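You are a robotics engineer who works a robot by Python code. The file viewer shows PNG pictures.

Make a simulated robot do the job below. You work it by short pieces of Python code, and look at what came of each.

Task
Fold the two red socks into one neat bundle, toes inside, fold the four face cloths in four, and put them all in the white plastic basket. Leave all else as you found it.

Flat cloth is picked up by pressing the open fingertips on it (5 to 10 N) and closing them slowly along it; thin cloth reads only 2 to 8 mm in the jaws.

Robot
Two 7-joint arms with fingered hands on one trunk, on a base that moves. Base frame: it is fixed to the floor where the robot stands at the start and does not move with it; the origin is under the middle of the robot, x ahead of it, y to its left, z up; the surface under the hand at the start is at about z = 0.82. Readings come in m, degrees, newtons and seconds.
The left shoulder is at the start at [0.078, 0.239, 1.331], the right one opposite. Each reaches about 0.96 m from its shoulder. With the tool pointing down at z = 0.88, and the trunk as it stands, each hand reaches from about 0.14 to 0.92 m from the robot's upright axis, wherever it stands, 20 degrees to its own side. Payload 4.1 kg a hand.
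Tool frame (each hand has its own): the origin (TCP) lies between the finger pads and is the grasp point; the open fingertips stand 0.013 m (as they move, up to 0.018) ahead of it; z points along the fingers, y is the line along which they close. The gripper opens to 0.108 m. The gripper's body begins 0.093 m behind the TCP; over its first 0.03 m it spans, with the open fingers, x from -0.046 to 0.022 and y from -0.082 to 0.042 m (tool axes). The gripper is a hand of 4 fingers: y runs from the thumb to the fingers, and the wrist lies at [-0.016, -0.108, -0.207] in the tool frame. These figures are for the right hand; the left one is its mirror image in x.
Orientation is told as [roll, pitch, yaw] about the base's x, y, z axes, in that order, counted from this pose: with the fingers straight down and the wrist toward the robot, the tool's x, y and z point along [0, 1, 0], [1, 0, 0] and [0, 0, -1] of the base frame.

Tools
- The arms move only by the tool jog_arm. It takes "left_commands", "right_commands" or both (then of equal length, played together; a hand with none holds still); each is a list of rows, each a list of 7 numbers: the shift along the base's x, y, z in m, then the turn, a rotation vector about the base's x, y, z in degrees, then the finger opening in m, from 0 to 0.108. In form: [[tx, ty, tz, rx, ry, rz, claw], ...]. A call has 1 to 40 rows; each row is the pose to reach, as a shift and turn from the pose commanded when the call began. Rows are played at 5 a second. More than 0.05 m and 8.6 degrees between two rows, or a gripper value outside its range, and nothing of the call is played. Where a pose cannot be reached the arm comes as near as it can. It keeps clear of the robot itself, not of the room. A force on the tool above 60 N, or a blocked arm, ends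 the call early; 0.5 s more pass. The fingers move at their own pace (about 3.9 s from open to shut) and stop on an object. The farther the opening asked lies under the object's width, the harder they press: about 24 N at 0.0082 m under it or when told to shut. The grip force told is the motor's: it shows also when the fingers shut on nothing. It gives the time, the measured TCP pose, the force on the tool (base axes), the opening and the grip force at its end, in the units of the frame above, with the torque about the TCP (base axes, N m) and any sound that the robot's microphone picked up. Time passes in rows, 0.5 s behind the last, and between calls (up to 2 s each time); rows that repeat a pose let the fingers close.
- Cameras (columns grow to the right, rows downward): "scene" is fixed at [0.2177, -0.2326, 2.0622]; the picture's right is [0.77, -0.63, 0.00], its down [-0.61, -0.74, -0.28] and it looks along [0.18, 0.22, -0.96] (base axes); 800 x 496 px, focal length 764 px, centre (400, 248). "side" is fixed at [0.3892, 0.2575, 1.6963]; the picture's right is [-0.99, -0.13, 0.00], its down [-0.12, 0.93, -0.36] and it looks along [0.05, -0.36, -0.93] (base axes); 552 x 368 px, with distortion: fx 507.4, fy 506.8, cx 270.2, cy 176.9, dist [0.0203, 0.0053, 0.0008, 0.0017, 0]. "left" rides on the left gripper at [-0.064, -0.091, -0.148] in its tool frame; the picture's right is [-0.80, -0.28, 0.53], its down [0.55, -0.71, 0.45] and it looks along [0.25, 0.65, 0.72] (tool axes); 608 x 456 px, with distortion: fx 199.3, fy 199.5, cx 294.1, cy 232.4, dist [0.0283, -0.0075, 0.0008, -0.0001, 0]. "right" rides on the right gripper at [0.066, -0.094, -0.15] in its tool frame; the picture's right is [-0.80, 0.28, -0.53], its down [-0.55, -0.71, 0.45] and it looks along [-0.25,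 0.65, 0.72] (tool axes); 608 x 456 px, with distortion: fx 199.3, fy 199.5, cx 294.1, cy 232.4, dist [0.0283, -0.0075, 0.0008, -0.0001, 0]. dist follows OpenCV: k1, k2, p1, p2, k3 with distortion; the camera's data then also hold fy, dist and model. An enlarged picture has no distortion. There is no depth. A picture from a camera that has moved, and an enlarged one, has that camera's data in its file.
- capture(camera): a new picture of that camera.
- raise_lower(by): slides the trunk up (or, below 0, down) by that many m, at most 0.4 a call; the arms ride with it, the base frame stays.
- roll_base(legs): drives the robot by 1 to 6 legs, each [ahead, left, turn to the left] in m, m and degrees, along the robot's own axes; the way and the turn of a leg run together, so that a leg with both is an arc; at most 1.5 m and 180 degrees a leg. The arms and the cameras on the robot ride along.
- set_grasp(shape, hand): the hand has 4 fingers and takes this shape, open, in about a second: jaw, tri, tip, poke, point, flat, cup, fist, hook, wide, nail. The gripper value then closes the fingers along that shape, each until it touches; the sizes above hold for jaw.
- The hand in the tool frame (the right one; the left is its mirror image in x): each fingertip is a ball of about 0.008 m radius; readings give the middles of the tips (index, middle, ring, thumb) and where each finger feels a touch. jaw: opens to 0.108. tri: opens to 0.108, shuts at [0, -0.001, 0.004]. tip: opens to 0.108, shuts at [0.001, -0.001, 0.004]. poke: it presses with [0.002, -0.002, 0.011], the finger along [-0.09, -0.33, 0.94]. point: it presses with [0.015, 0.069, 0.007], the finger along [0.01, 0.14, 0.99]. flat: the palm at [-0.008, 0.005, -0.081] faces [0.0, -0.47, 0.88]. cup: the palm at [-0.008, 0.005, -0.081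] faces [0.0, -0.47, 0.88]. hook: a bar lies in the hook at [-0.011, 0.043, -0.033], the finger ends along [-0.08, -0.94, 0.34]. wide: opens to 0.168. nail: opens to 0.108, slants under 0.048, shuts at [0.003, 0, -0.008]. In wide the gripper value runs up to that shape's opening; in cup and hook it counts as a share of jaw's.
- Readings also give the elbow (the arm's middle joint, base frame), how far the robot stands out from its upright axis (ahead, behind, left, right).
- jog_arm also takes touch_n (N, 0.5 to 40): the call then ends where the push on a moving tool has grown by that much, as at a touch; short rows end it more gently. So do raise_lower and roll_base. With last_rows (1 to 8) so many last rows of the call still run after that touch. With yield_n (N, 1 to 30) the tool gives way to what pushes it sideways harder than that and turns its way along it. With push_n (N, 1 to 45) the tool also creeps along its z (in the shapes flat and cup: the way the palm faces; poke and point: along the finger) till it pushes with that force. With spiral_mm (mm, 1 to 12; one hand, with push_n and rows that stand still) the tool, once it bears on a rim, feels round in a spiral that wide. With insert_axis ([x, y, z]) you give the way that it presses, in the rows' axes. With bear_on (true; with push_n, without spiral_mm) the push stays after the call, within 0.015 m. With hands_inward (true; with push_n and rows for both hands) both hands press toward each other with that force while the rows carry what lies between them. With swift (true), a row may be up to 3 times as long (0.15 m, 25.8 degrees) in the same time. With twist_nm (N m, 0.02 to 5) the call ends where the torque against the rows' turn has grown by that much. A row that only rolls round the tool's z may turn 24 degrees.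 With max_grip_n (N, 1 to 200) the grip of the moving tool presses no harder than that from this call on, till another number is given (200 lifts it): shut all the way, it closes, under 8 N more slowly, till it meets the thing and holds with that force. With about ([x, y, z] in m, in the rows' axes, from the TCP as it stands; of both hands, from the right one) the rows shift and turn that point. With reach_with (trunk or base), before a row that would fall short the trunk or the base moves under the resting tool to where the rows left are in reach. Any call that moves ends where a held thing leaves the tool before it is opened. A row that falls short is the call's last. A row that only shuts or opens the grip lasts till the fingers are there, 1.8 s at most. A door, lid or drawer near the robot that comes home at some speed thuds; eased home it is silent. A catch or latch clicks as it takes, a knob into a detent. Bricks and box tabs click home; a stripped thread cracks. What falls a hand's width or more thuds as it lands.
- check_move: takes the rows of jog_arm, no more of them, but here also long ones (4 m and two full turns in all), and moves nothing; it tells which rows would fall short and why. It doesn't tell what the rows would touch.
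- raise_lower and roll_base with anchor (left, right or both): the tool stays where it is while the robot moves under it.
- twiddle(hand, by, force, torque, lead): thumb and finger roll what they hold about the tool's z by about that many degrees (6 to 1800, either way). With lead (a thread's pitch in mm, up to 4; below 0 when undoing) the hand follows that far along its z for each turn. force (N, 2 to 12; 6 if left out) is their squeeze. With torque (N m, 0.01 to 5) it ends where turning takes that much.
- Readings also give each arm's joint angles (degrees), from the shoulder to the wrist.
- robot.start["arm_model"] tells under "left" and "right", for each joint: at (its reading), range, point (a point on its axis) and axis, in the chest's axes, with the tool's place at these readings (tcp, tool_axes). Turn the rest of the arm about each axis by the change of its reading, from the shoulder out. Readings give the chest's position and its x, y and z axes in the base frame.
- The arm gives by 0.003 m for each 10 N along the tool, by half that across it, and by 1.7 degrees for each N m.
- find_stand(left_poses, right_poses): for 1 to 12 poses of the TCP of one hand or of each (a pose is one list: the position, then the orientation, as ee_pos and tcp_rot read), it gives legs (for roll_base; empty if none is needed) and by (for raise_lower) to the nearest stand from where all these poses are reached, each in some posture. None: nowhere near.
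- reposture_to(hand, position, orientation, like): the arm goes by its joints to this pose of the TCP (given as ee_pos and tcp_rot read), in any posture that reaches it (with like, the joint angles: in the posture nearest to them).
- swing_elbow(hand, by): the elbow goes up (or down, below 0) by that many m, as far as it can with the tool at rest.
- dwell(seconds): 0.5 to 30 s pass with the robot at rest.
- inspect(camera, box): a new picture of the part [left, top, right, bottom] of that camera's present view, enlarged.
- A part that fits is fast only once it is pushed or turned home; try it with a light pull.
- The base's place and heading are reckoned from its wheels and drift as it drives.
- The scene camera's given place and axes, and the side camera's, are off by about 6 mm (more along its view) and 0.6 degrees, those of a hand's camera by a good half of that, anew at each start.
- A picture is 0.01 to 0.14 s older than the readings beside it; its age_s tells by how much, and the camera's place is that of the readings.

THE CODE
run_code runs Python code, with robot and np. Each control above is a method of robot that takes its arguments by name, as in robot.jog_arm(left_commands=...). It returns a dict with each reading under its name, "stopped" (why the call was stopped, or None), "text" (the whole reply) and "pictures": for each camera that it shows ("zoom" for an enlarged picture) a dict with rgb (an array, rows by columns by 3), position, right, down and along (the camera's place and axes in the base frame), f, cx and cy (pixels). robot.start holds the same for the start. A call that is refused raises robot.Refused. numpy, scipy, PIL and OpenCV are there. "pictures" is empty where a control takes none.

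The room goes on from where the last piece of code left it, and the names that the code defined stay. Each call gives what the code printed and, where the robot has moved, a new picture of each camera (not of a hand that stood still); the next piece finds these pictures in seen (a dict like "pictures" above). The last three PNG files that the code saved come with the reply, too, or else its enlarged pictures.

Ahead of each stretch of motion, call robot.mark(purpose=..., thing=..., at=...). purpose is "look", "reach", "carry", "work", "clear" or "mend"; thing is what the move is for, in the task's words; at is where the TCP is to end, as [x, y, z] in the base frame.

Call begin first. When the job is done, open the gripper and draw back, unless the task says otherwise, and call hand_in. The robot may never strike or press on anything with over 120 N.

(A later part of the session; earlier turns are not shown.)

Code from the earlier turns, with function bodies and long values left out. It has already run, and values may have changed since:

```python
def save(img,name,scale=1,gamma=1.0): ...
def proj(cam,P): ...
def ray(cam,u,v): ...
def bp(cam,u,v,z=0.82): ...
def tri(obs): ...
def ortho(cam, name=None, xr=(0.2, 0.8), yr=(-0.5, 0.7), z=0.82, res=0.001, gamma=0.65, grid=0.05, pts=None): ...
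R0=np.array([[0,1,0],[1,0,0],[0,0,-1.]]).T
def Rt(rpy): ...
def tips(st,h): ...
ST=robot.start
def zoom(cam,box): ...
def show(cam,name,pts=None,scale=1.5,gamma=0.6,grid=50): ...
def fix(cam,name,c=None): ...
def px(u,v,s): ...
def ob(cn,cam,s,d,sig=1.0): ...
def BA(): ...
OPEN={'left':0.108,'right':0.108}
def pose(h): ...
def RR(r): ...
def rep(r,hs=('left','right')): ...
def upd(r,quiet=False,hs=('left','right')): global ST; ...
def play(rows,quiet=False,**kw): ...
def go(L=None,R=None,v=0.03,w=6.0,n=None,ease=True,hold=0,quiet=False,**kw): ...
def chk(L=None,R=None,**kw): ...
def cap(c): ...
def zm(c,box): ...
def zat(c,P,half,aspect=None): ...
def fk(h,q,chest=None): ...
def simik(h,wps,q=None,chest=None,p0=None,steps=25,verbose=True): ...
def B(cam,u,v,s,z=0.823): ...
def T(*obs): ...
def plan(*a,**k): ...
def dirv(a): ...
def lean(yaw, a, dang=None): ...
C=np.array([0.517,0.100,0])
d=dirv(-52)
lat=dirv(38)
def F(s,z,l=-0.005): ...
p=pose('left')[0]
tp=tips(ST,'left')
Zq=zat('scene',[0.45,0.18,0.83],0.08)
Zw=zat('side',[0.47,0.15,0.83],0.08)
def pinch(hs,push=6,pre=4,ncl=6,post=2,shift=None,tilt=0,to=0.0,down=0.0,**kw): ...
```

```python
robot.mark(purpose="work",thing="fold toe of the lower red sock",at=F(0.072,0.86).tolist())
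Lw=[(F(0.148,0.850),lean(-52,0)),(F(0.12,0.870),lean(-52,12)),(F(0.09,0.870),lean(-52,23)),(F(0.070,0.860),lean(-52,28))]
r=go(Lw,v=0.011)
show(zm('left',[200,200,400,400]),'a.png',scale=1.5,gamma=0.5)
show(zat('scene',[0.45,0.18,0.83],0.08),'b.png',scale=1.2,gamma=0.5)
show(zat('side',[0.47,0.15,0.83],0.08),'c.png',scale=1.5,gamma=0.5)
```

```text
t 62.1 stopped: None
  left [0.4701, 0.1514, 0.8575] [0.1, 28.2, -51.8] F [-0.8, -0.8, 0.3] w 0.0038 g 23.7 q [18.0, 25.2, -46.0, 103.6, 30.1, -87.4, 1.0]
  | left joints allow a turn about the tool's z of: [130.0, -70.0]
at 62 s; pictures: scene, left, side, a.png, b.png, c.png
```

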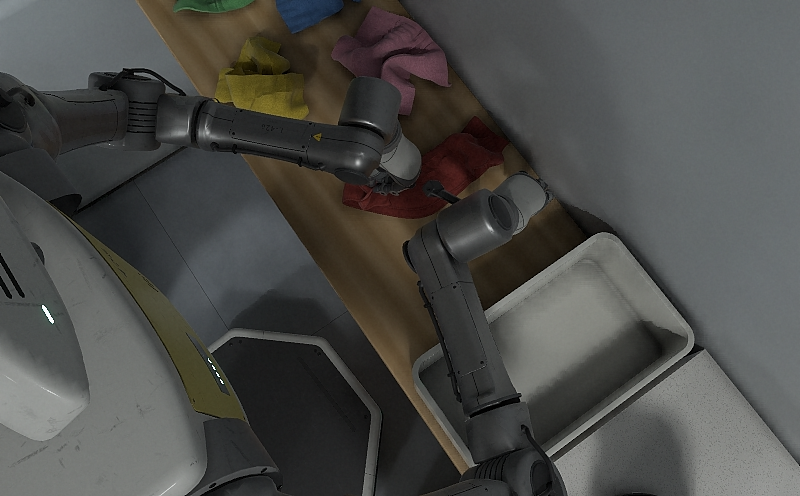

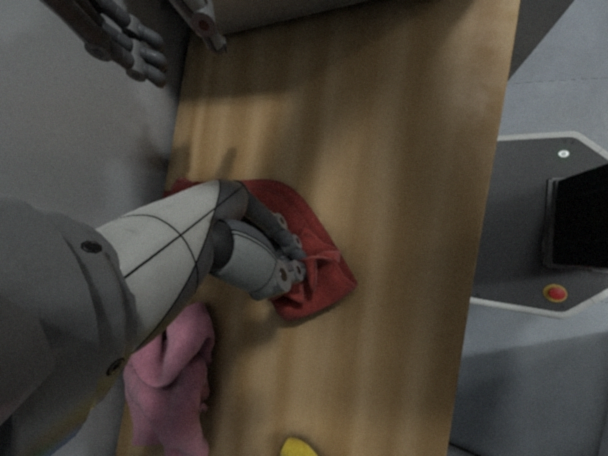

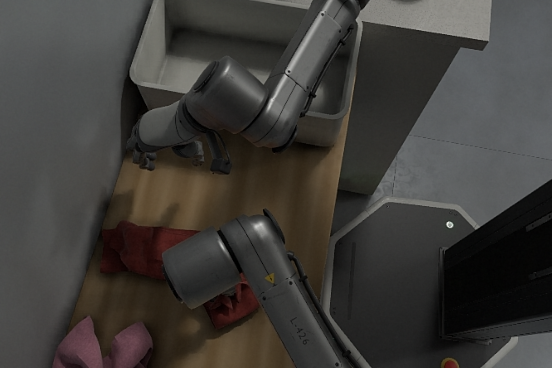

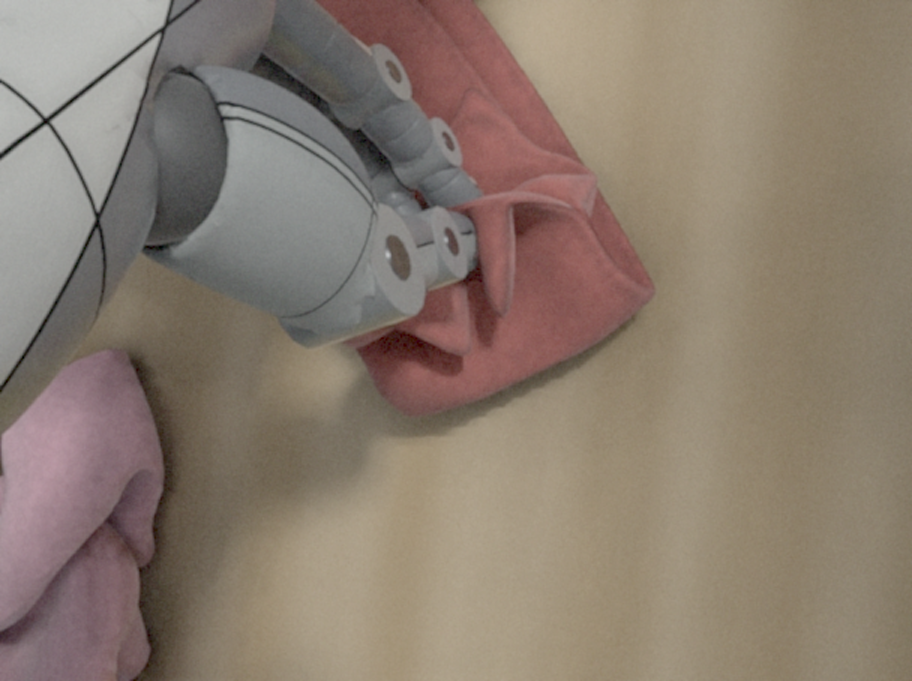

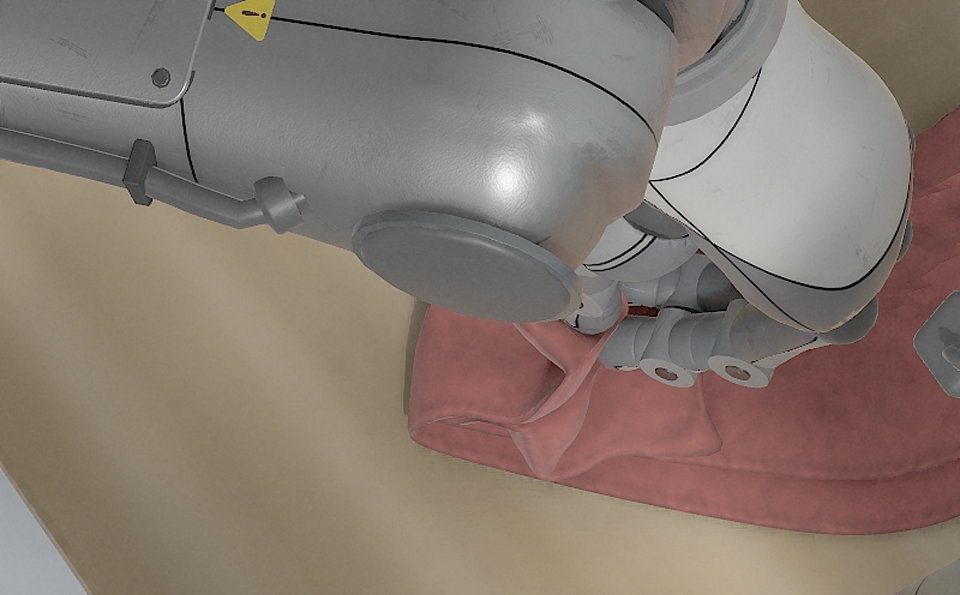

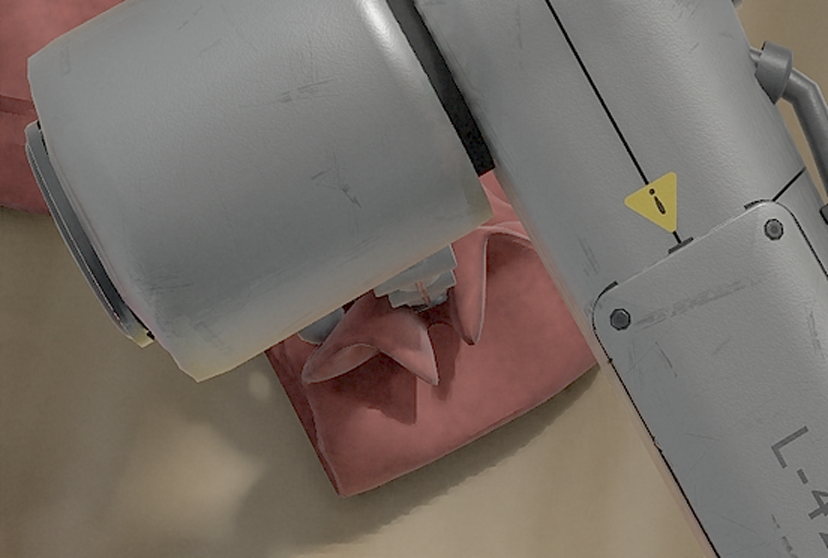

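```python
robot.mark(purpose="clear",thing="toe of the lower red sock",at=[0.47,0.26,0.93])
p=pose('left')[0]
r=go(L=[(F(0.064,0.860),lean(-52,22),0.02)],n=2,hold=1,quiet=True)
r=go(L=[(F(0.04,0.861),lean(-52,6)),(F(0.015,0.868),lean(-52,0)),(F(0.02,0.90),lean(-52,0)),((0.47,0.26,0.935),lean(-45,0),0.03)],v=0.015)
Zq=zat('scene',[0.50,0.14,0.83],0.10); Zw=zat('side',[0.56,0.12,0.83],0.10)
show(Zq,'a.png',scale=1.4,gamma=0.5)
show(Zw,'b.png',scale=2,gamma=0.5)
Zr=zm('right',[0,140,280,400]); show(Zr,'c.png',scale=1.8,gamma=0.5)
```

```text
t 67.5 stopped: None
  left [0.4699, 0.2606, 0.9347] [-0.2, -0.3, -44.9] F [-1.4, -0.6, 0.5] w 0.0308 g 0.1 q [-1.1, 43.6, -25.1, 123.0, 42.4, -60.6, -6.3]
  | left joints allow a turn about the tool's z of: [260.0, -110.0]
at 68 s; pictures: scene, left, side, a.png, b.png, c.png
```

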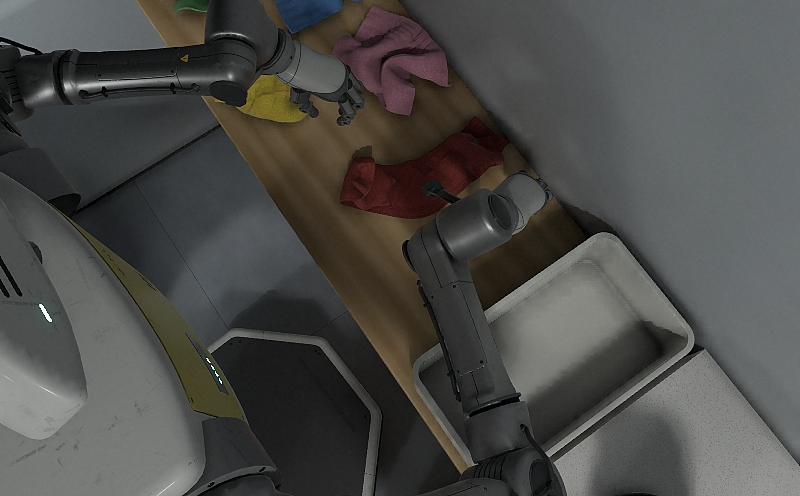

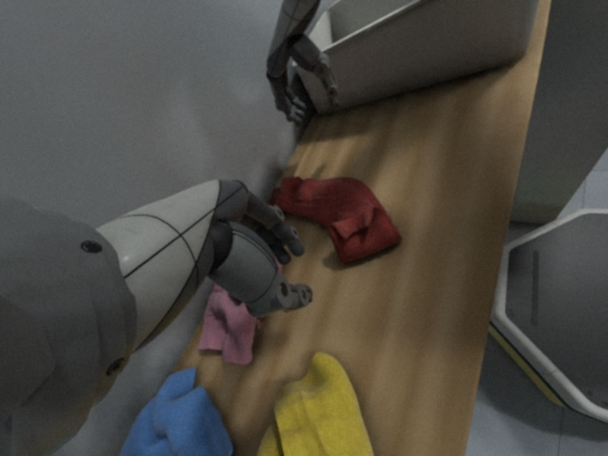

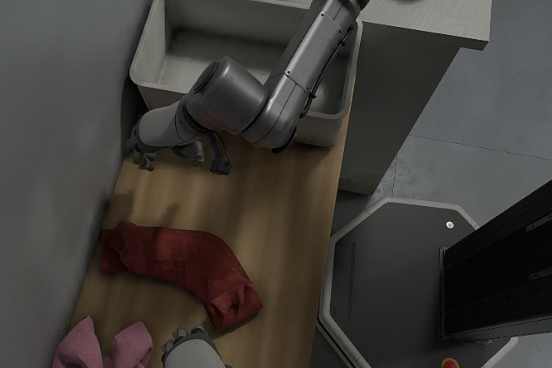

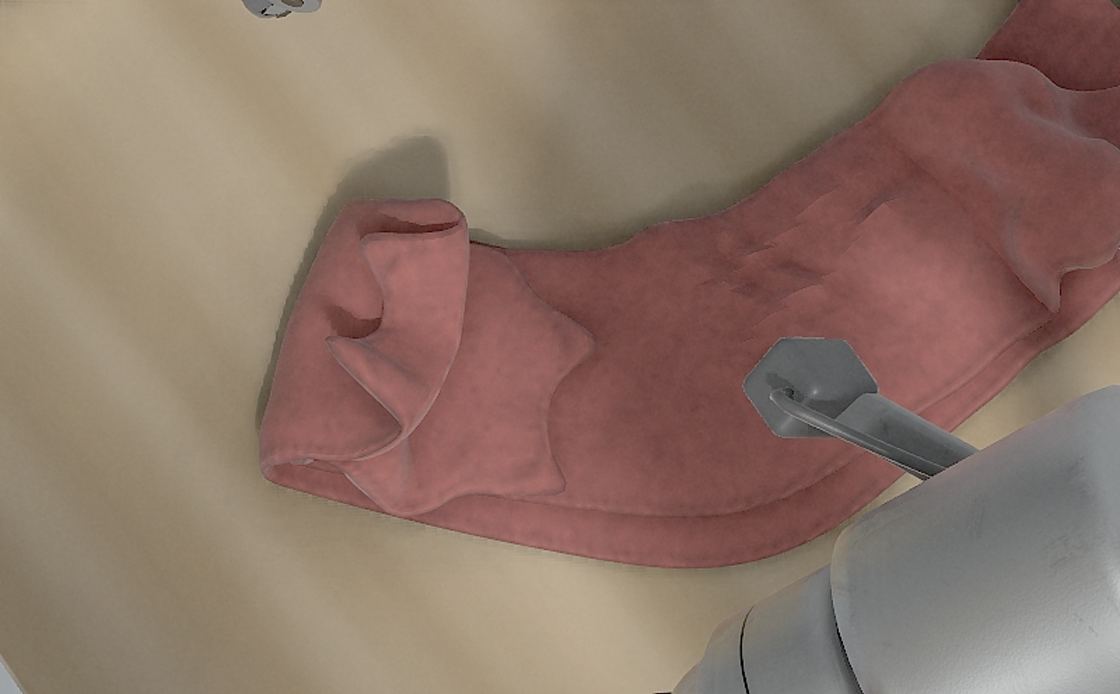

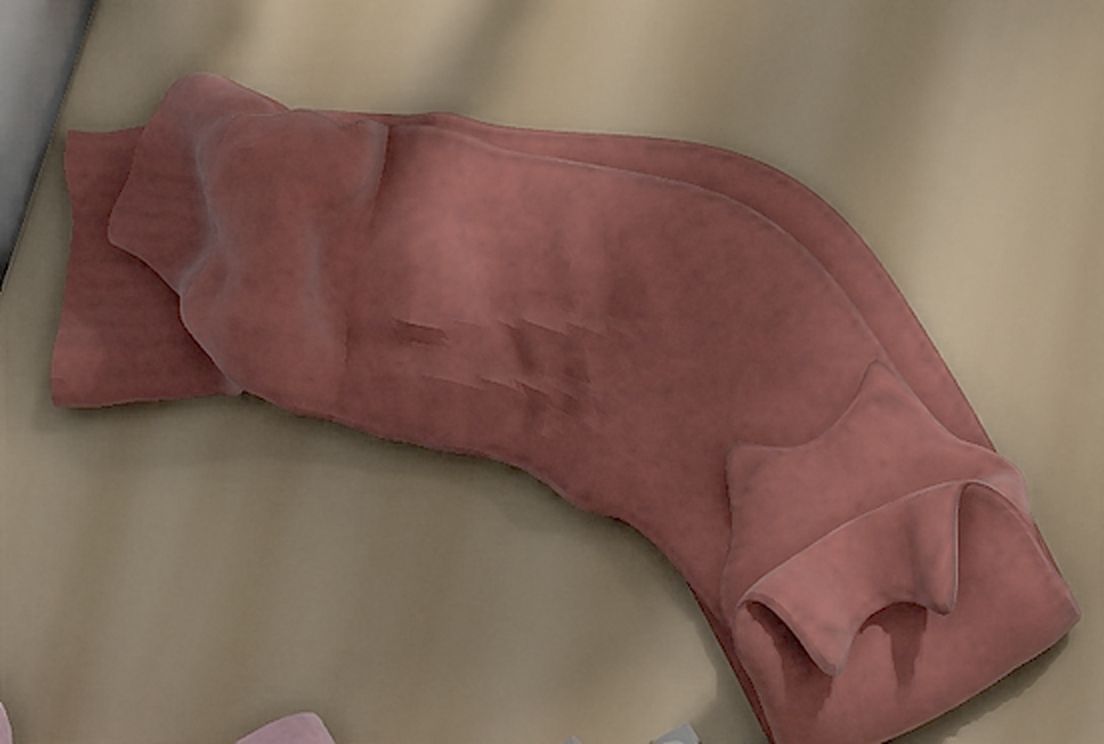

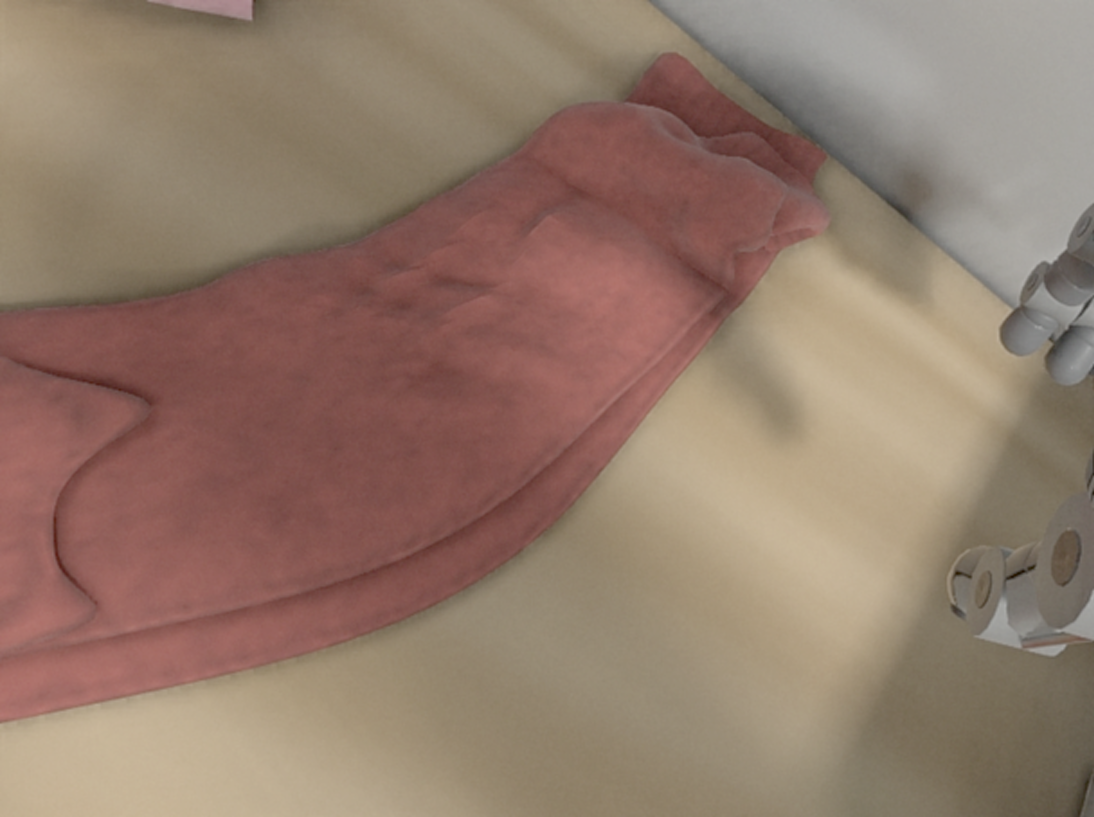

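```python
def sl(P): P=np.array(P); return np.array([-(P-C)[:2]@d[:2],(P-C)[:2]@lat[:2],P[2]]).round(4)
for n,a,b in [('earR',(328,338),(948,612)),('earL',(362,240),(835,675)),('notch',(383,312),(880,607)),('curlL',(462,215),(742,605)),('curlR',(402,425),(963,485)),('foldR',(264,470),(1080,615)),('BearR',(565,487),(876,361)),('BearL',(592,345),(730,449)),('BcuffCorner',None,None)]:
    if a is None: continue
    P,e=T((Zq,*a,1.4),(Zw,*b,2)); print(n,P,sl(P),e)
print('B edge',T((Zq,1058,312,1.4),(Zw,388,125,2),(Zr,733,288,1.8)))
print('A cuff L',T((Zw,54,385,2),(Zr,668,53,1.8)),'A cuff R',T((Zw,67,131,2),(Zr,827,156,1.8)),'Bcorner',T((Zw,108,240,2),(Zr,745,133,1.8)),'bumpR',T((Zw,205,73,2),(Zr,830,220,1.8)))
Zl=zm('left',[290,165,420,280]); show(Zl,'a.png',scale=1.8,gamma=0.5)
```

```text
earR [0.4424 0.1725 0.8654] [ 0.1031 -0.0141  0.8654] 0.6
earL [0.4687 0.1911 0.8618] [0.1015 0.018  0.8618] 0.8
notch [0.4609 0.1724 0.8555] [0.0916 0.0003 0.8555] 1.5
curlL [0.4943 0.1776 0.8669] [0.0751 0.0298 0.8669] 0.9
curlR [0.4434 0.1402 0.8619] [ 0.077  -0.0333  0.8619] 0.3
foldR [0.4103 0.1649 0.8277] [ 0.1169 -0.0441  0.8277] 0.9
BearR [0.4738 0.1059 0.8306] [ 0.0313 -0.0304  0.8306] 0.8
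BearL [0.5079 0.1345 0.831 ] [0.0328 0.0141 0.831 ] 1.4
B edge (array([0.6187, 0.0577, 0.8308]), np.float64(2.2))
A cuff L (array([0.6919, 0.1408, 0.8309]), np.float64(0.2)) A cuff R (array([0.7097, 0.069 , 0.8201]), np.float64(0.4)) Bcorner (array([0.6894, 0.099 , 0.8229]), np.float64(0.8)) bumpR (array([0.6735, 0.0484, 0.8276]), np.float64(2.1))
at 68 s; pictures: a.png
```

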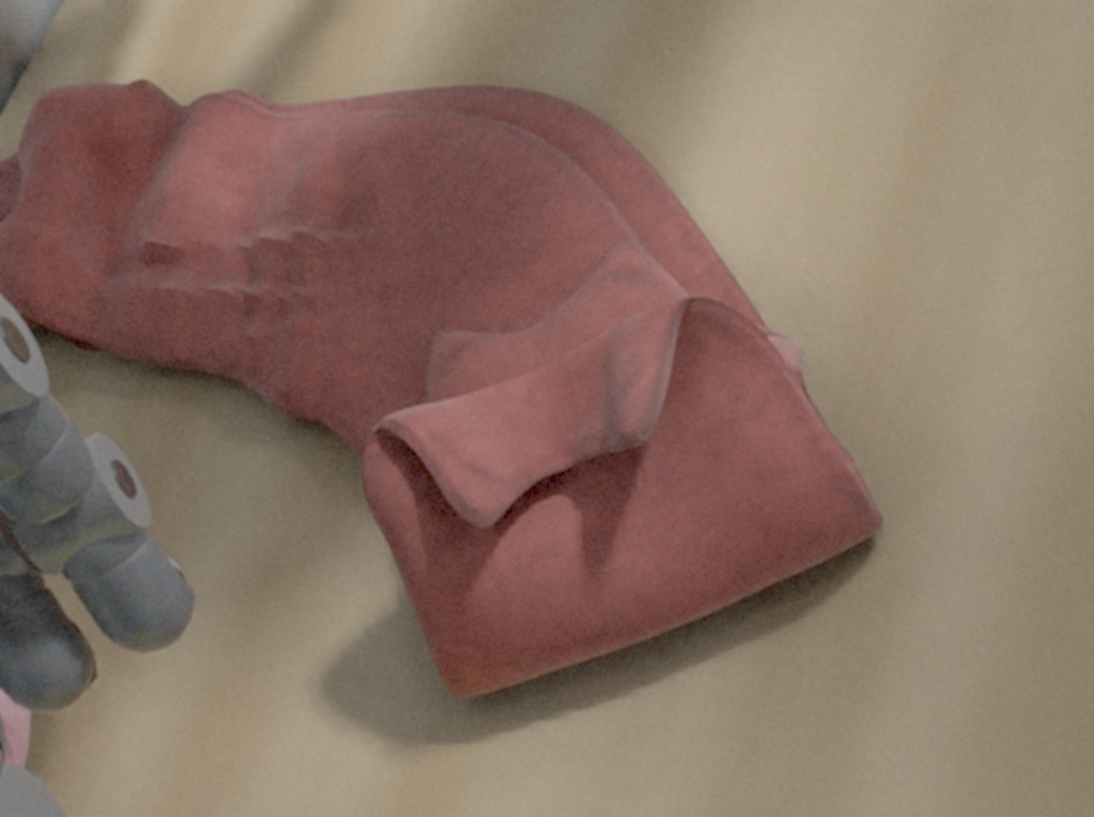

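```python
robot.mark(purpose="mend",thing="curled toe of the lower red sock",at=F(0.0,0.846).tolist())
th=0.0305
l0=0.002
Lw=[(F(0.095,0.895,l0),lean(-52,-5),0.045),(F(0.118-th,0.866,l0),lean(-52,-8),0.045),(F(0.116-th,0.852,l0),lean(-52,-8),0.045)]
r=go(Lw,v=0.018,quiet=True)
print([sl(p) for p in tips(ST,'left')])
Lw=[(F(0.09-th,0.852,l0),lean(-52,-8),0.045),(F(0.06-th,0.852,l0),lean(-52,-8),0.045),(F(0.028-th,0.848,l0),lean(-52,-6),0.045)]
r=go(Lw,v=0.009)
print([sl(p) for p in tips(ST,'left')])
show(zm('left',[200,200,400,400]),'a.png',scale=1.5,gamma=0.5)
show(zat('scene',[0.45,0.18,0.83],0.08),'b.png',scale=1.2,gamma=0.5)
```

```text
[array([ 0.0546, -0.0069,  0.8523]), array([0.0547, 0.0113, 0.853 ]), array([0.0537, 0.029 , 0.8561]), array([0.1148, 0.0045, 0.845 ])]
t 72.7 stopped: None
  left [0.5203, 0.0997, 0.8479] [0.1, -6.0, -52.0] F [-0.2, 0.2, 1.2] w 0.0441 g 0.0 q [7.9, 23.6, -37.3, 102.6, 32.5, -51.3, -13.5]
  | left joints allow a turn about the tool's z of: [150.0, -50.0]
[array([-0.0326, -0.006 ,  0.8469]), array([-0.0326,  0.0122,  0.8476]), array([-0.0337,  0.0299,  0.8506]), array([0.0277, 0.0054, 0.8414])]
at 73 s; pictures: scene, left, side, a.png, b.png
```

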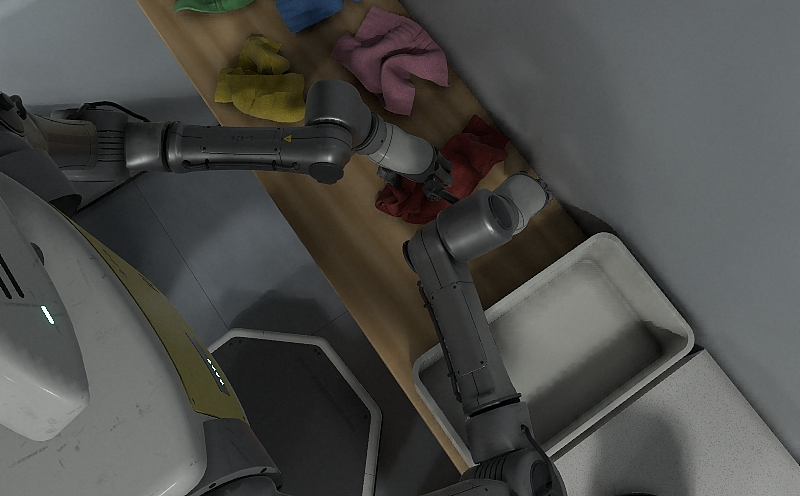

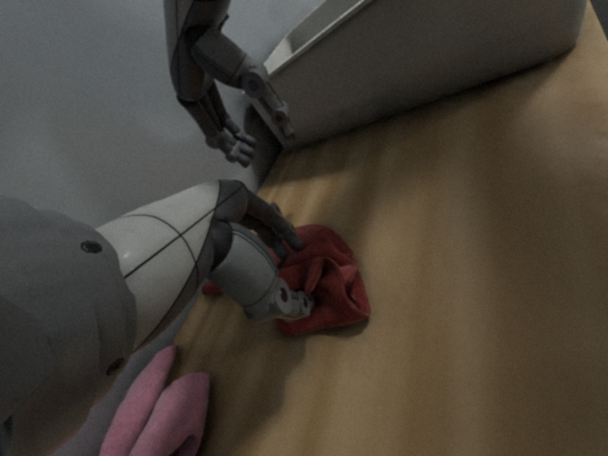

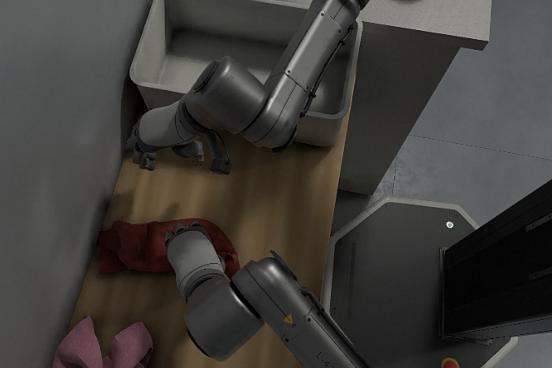

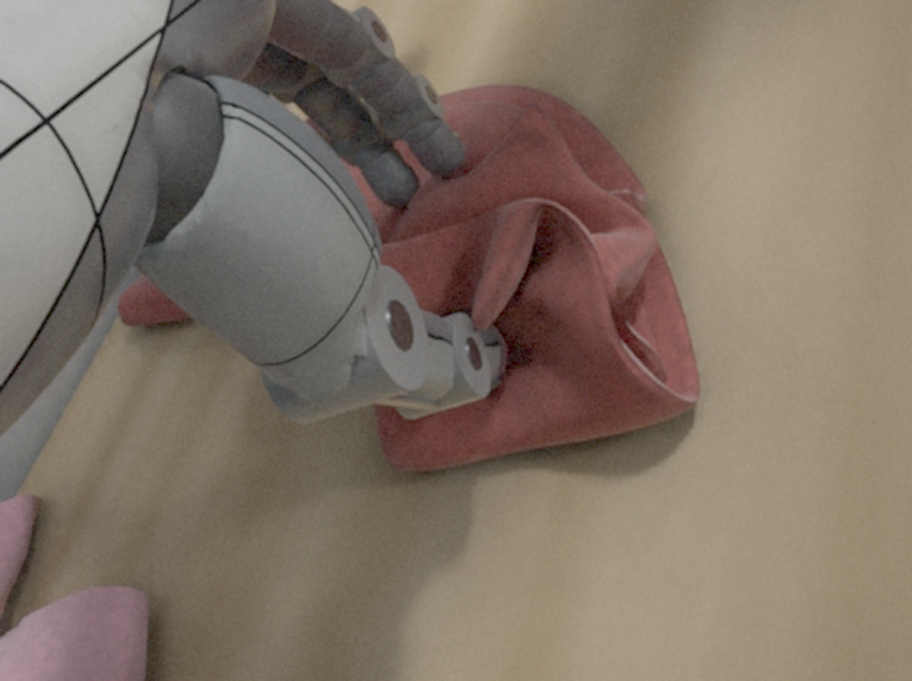

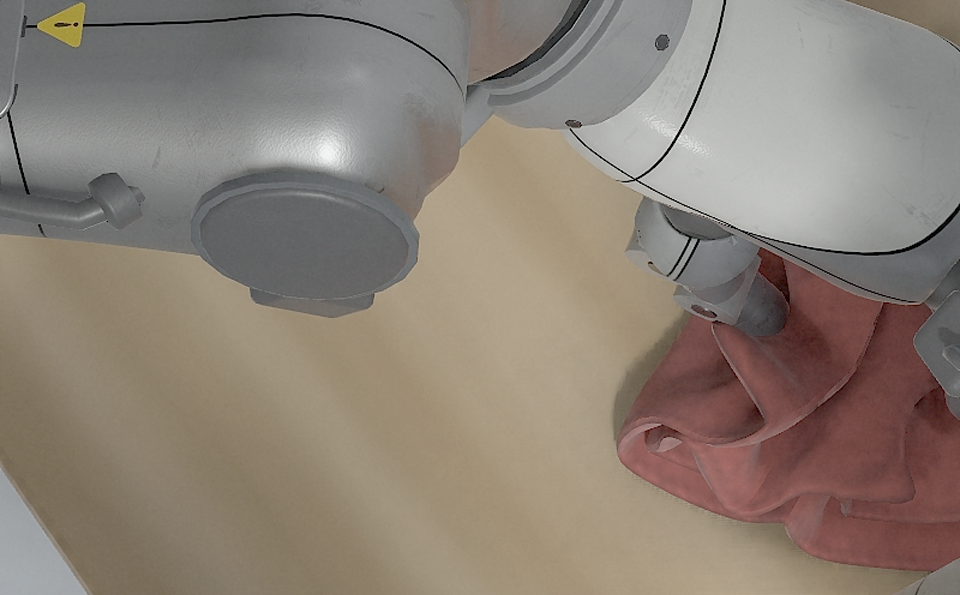

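```python
robot.mark(purpose="mend",thing="red socks",at=[0.435,0.18,0.84])
p=pose('left')[0]; tt=tips(ST,'left')[3]
Rn=lean(-52,-12)
def tcp_for(h,i,P,Rn): return np.array(P)-(Rn.as_matrix()@R0)@np.array(ST[h+'_fingertips'][i])
P0=tcp_for('left',3,[tt[0],tt[1],0.832],Rn)
r=go(L=[(P0,Rn)],v=0.006); print(tips(ST,'left'))
show(zm('left',[200,200,400,400]),'a.png',scale=1.5,gamma=0.5)
```

```text
t 74.1 stopped: None
  left [0.5191, 0.1009, 0.845] [0.2, -11.8, -52.0] F [-1.4, 1.1, 8.0] w 0.0451 g 0.1 q [5.7, 24.8, -36.7, 102.3, 35.9, -43.8, -17.5]
  | left joints allow a turn about the tool's z of: [150.0, -40.0]
[[0.5312 0.0718 0.847 ]
 [0.5454 0.0832 0.8478]
 [0.5598 0.0935 0.8509]
 [0.5028 0.1243 0.8356]]
at 74 s; pictures: scene, left, side, a.png
```

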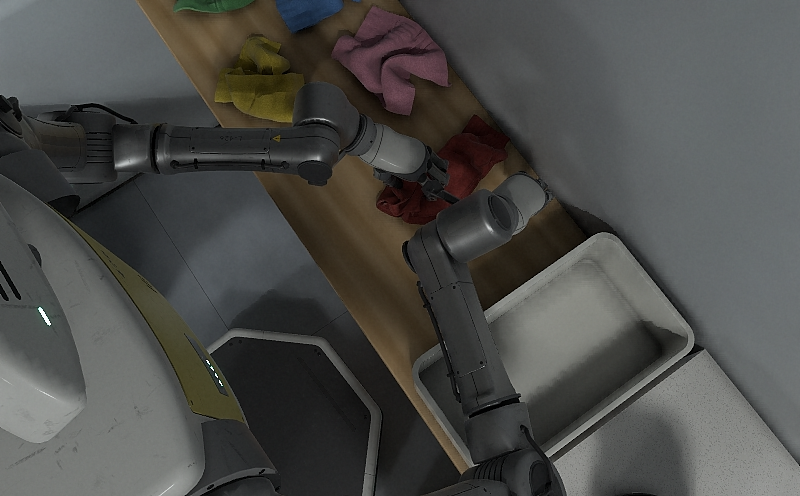

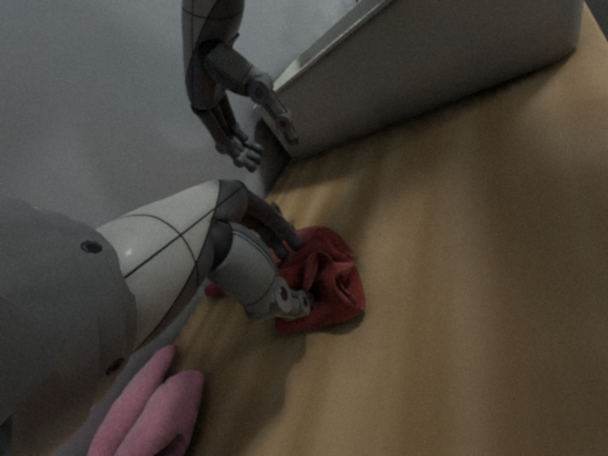

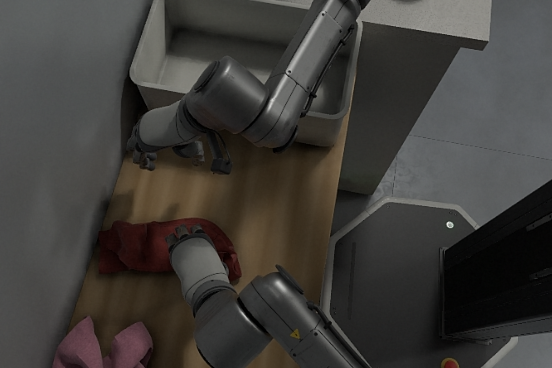

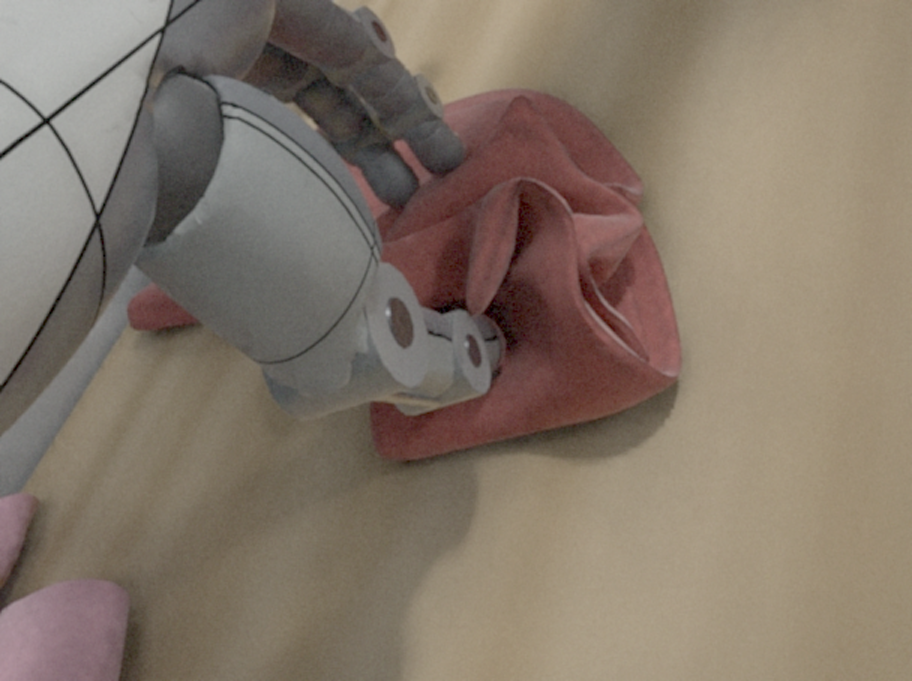

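```python
p=pose('left')[0]+[0,0,0.001]
r=go(L=[(p-0.065*d,),(p-0.065*d+0.05*np.array([-0.85,0.53,0]),)],v=0.011); print(tips(ST,'left'))
show(zm('left',[200,150,450,400]),'a.png',scale=1.5,gamma=0.5)
Zq=zat('scene',[0.50,0.14,0.83],0.12); Zw=zat('side',[0.54,0.13,0.83],0.12)
show(Zq,'b.png',scale=1.4,gamma=0.5); show(Zw,'c.png',scale=2,gamma=0.5)
```

```text
t 77.0 stopped: None
  left [0.4381, 0.1776, 0.8452] [0.2, -11.8, -52.0] F [1.3, -0.4, 6.3] w 0.0458 g 0.1 q [-6.2, 35.7, -34.1, 113.3, 40.6, -39.5, -21.1]
  | left joints allow a turn about the tool's z of: [270.0, -50.0]
[[0.4502 0.1485 0.8472]
 [0.4644 0.1599 0.848 ]
 [0.4788 0.1702 0.8511]
 [0.4224 0.2035 0.836 ]]
at 77 s; pictures: scene, left, side, a.png, b.png, c.png
```

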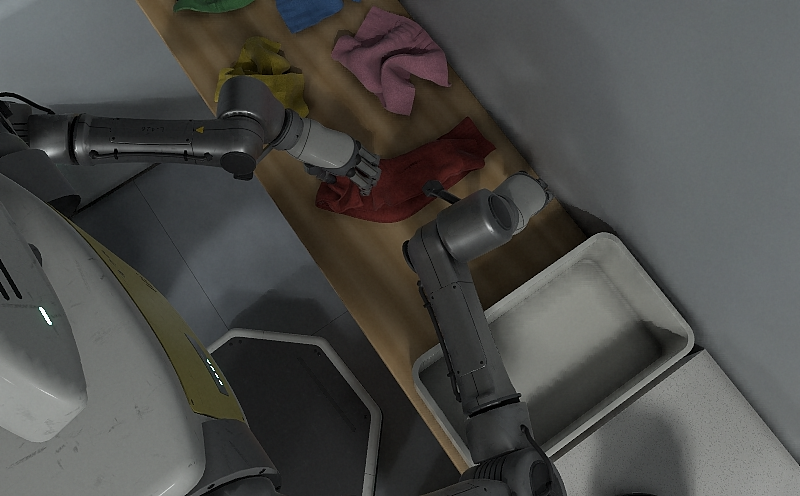

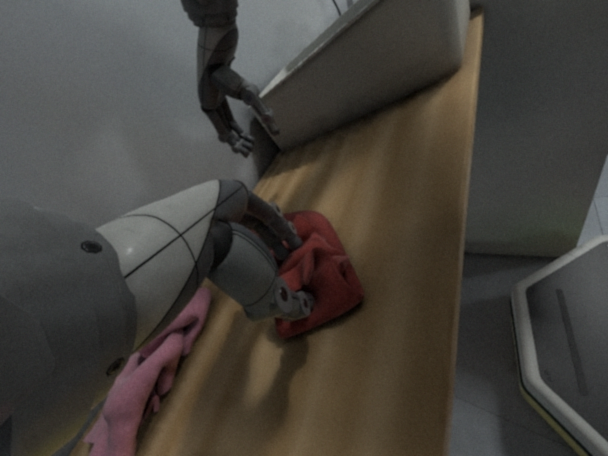

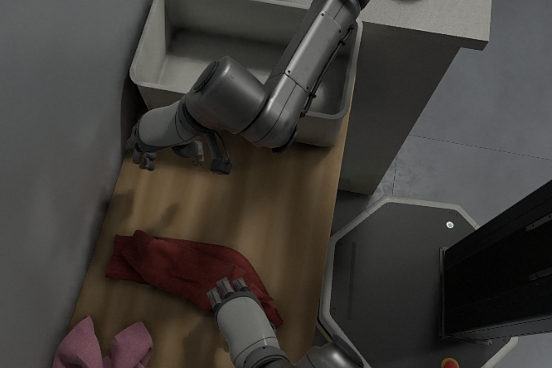

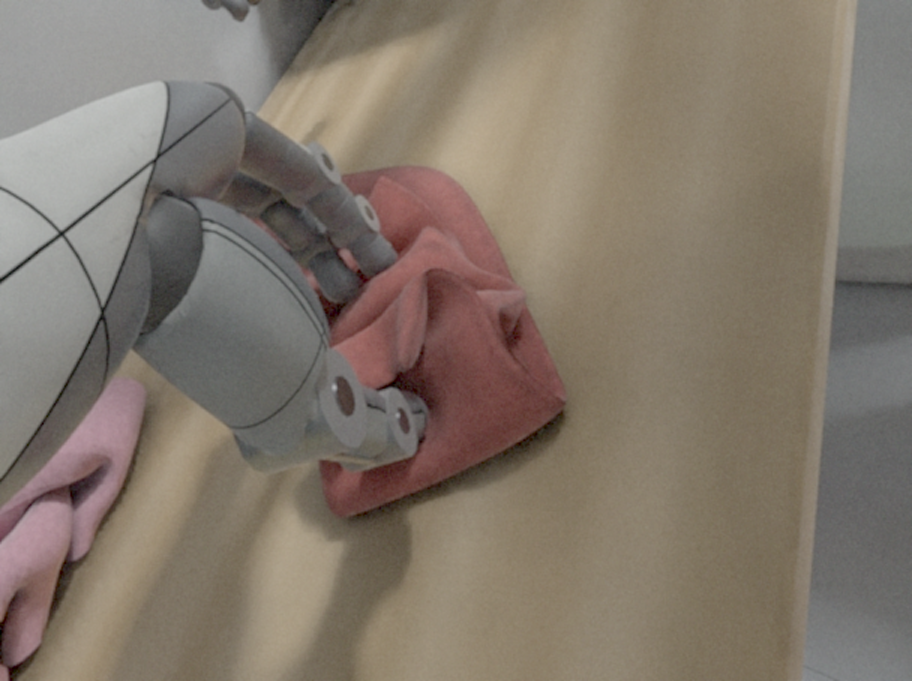

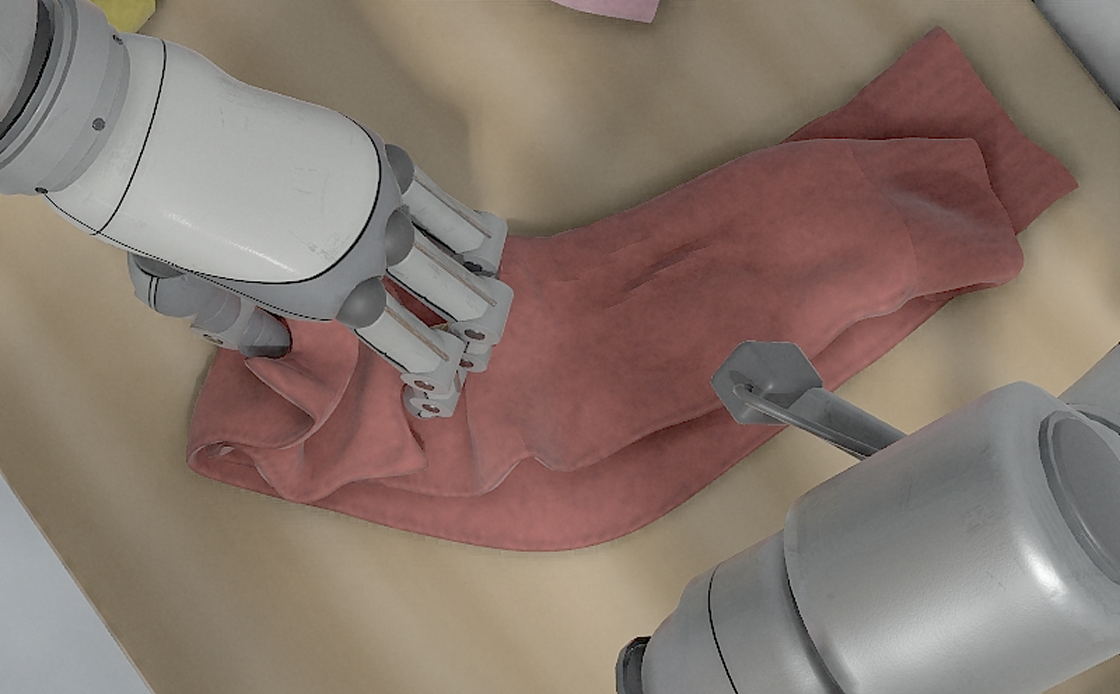

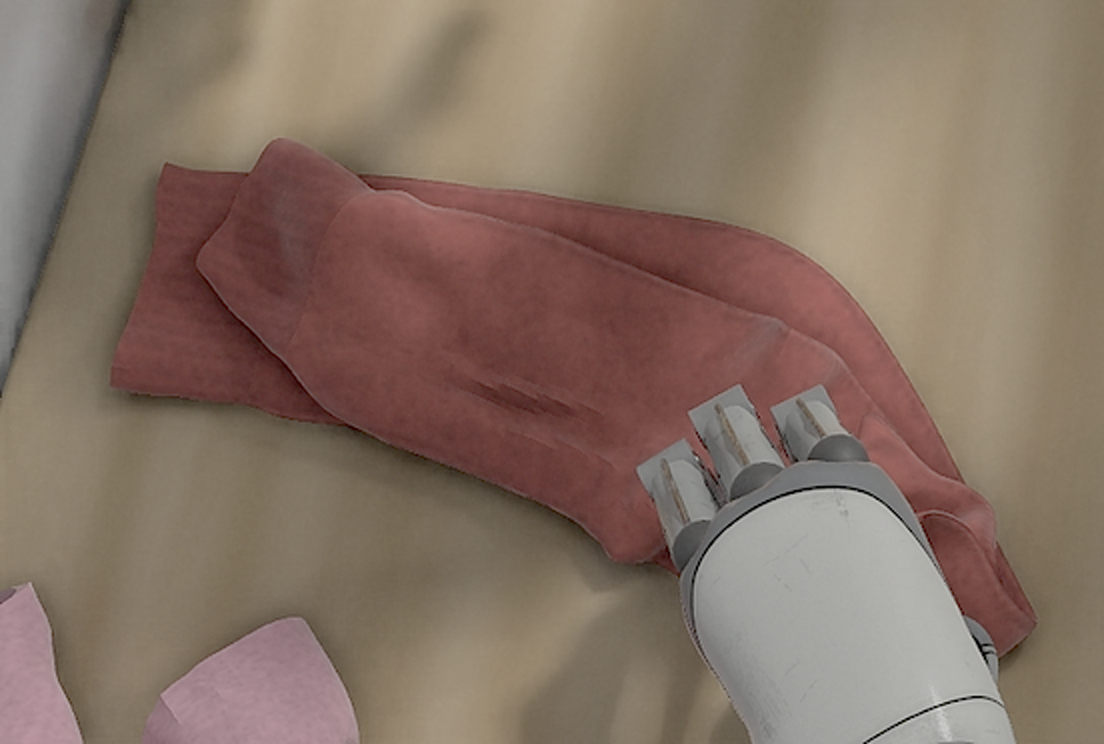

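```python
robot.mark(purpose="clear",thing="red socks",at=[0.46,0.30,0.94])
p=pose('left')[0]
r=go(L=[(p+[-0.002,0.003,0.02],),(p+[0.0,0.02,0.06],lean(-50,-6)),((0.46,0.30,0.94),lean(-42,0),0.03)],v=0.02)
Zq=zat('scene',[0.52,0.14,0.83],0.11); Zw=zat('side',[0.53,0.14,0.83],0.11)
show(Zq,'b.png',scale=1.5,gamma=0.5); show(Zw,'c.png',scale=2,gamma=0.5)
ortho(Zw,'a.png',xr=(0.33,0.75),yr=(-0.0,0.30),res=0.0005,z=0.826,grid=0.02)
```

```text
t 79.9 stopped: None
  left [0.4592, 0.3013, 0.9369] [-0.3, -0.2, -41.9] F [-0.4, -0.2, -0.5] w 0.0318 g 3.3 q [-4.8, 47.5, -21.5, 123.4, 45.1, -57.6, -6.3]
  | left joints allow a turn about the tool's z of: [250.0, -120.0]
at 80 s; pictures: scene, left, side, b.png, c.png, a.png
```

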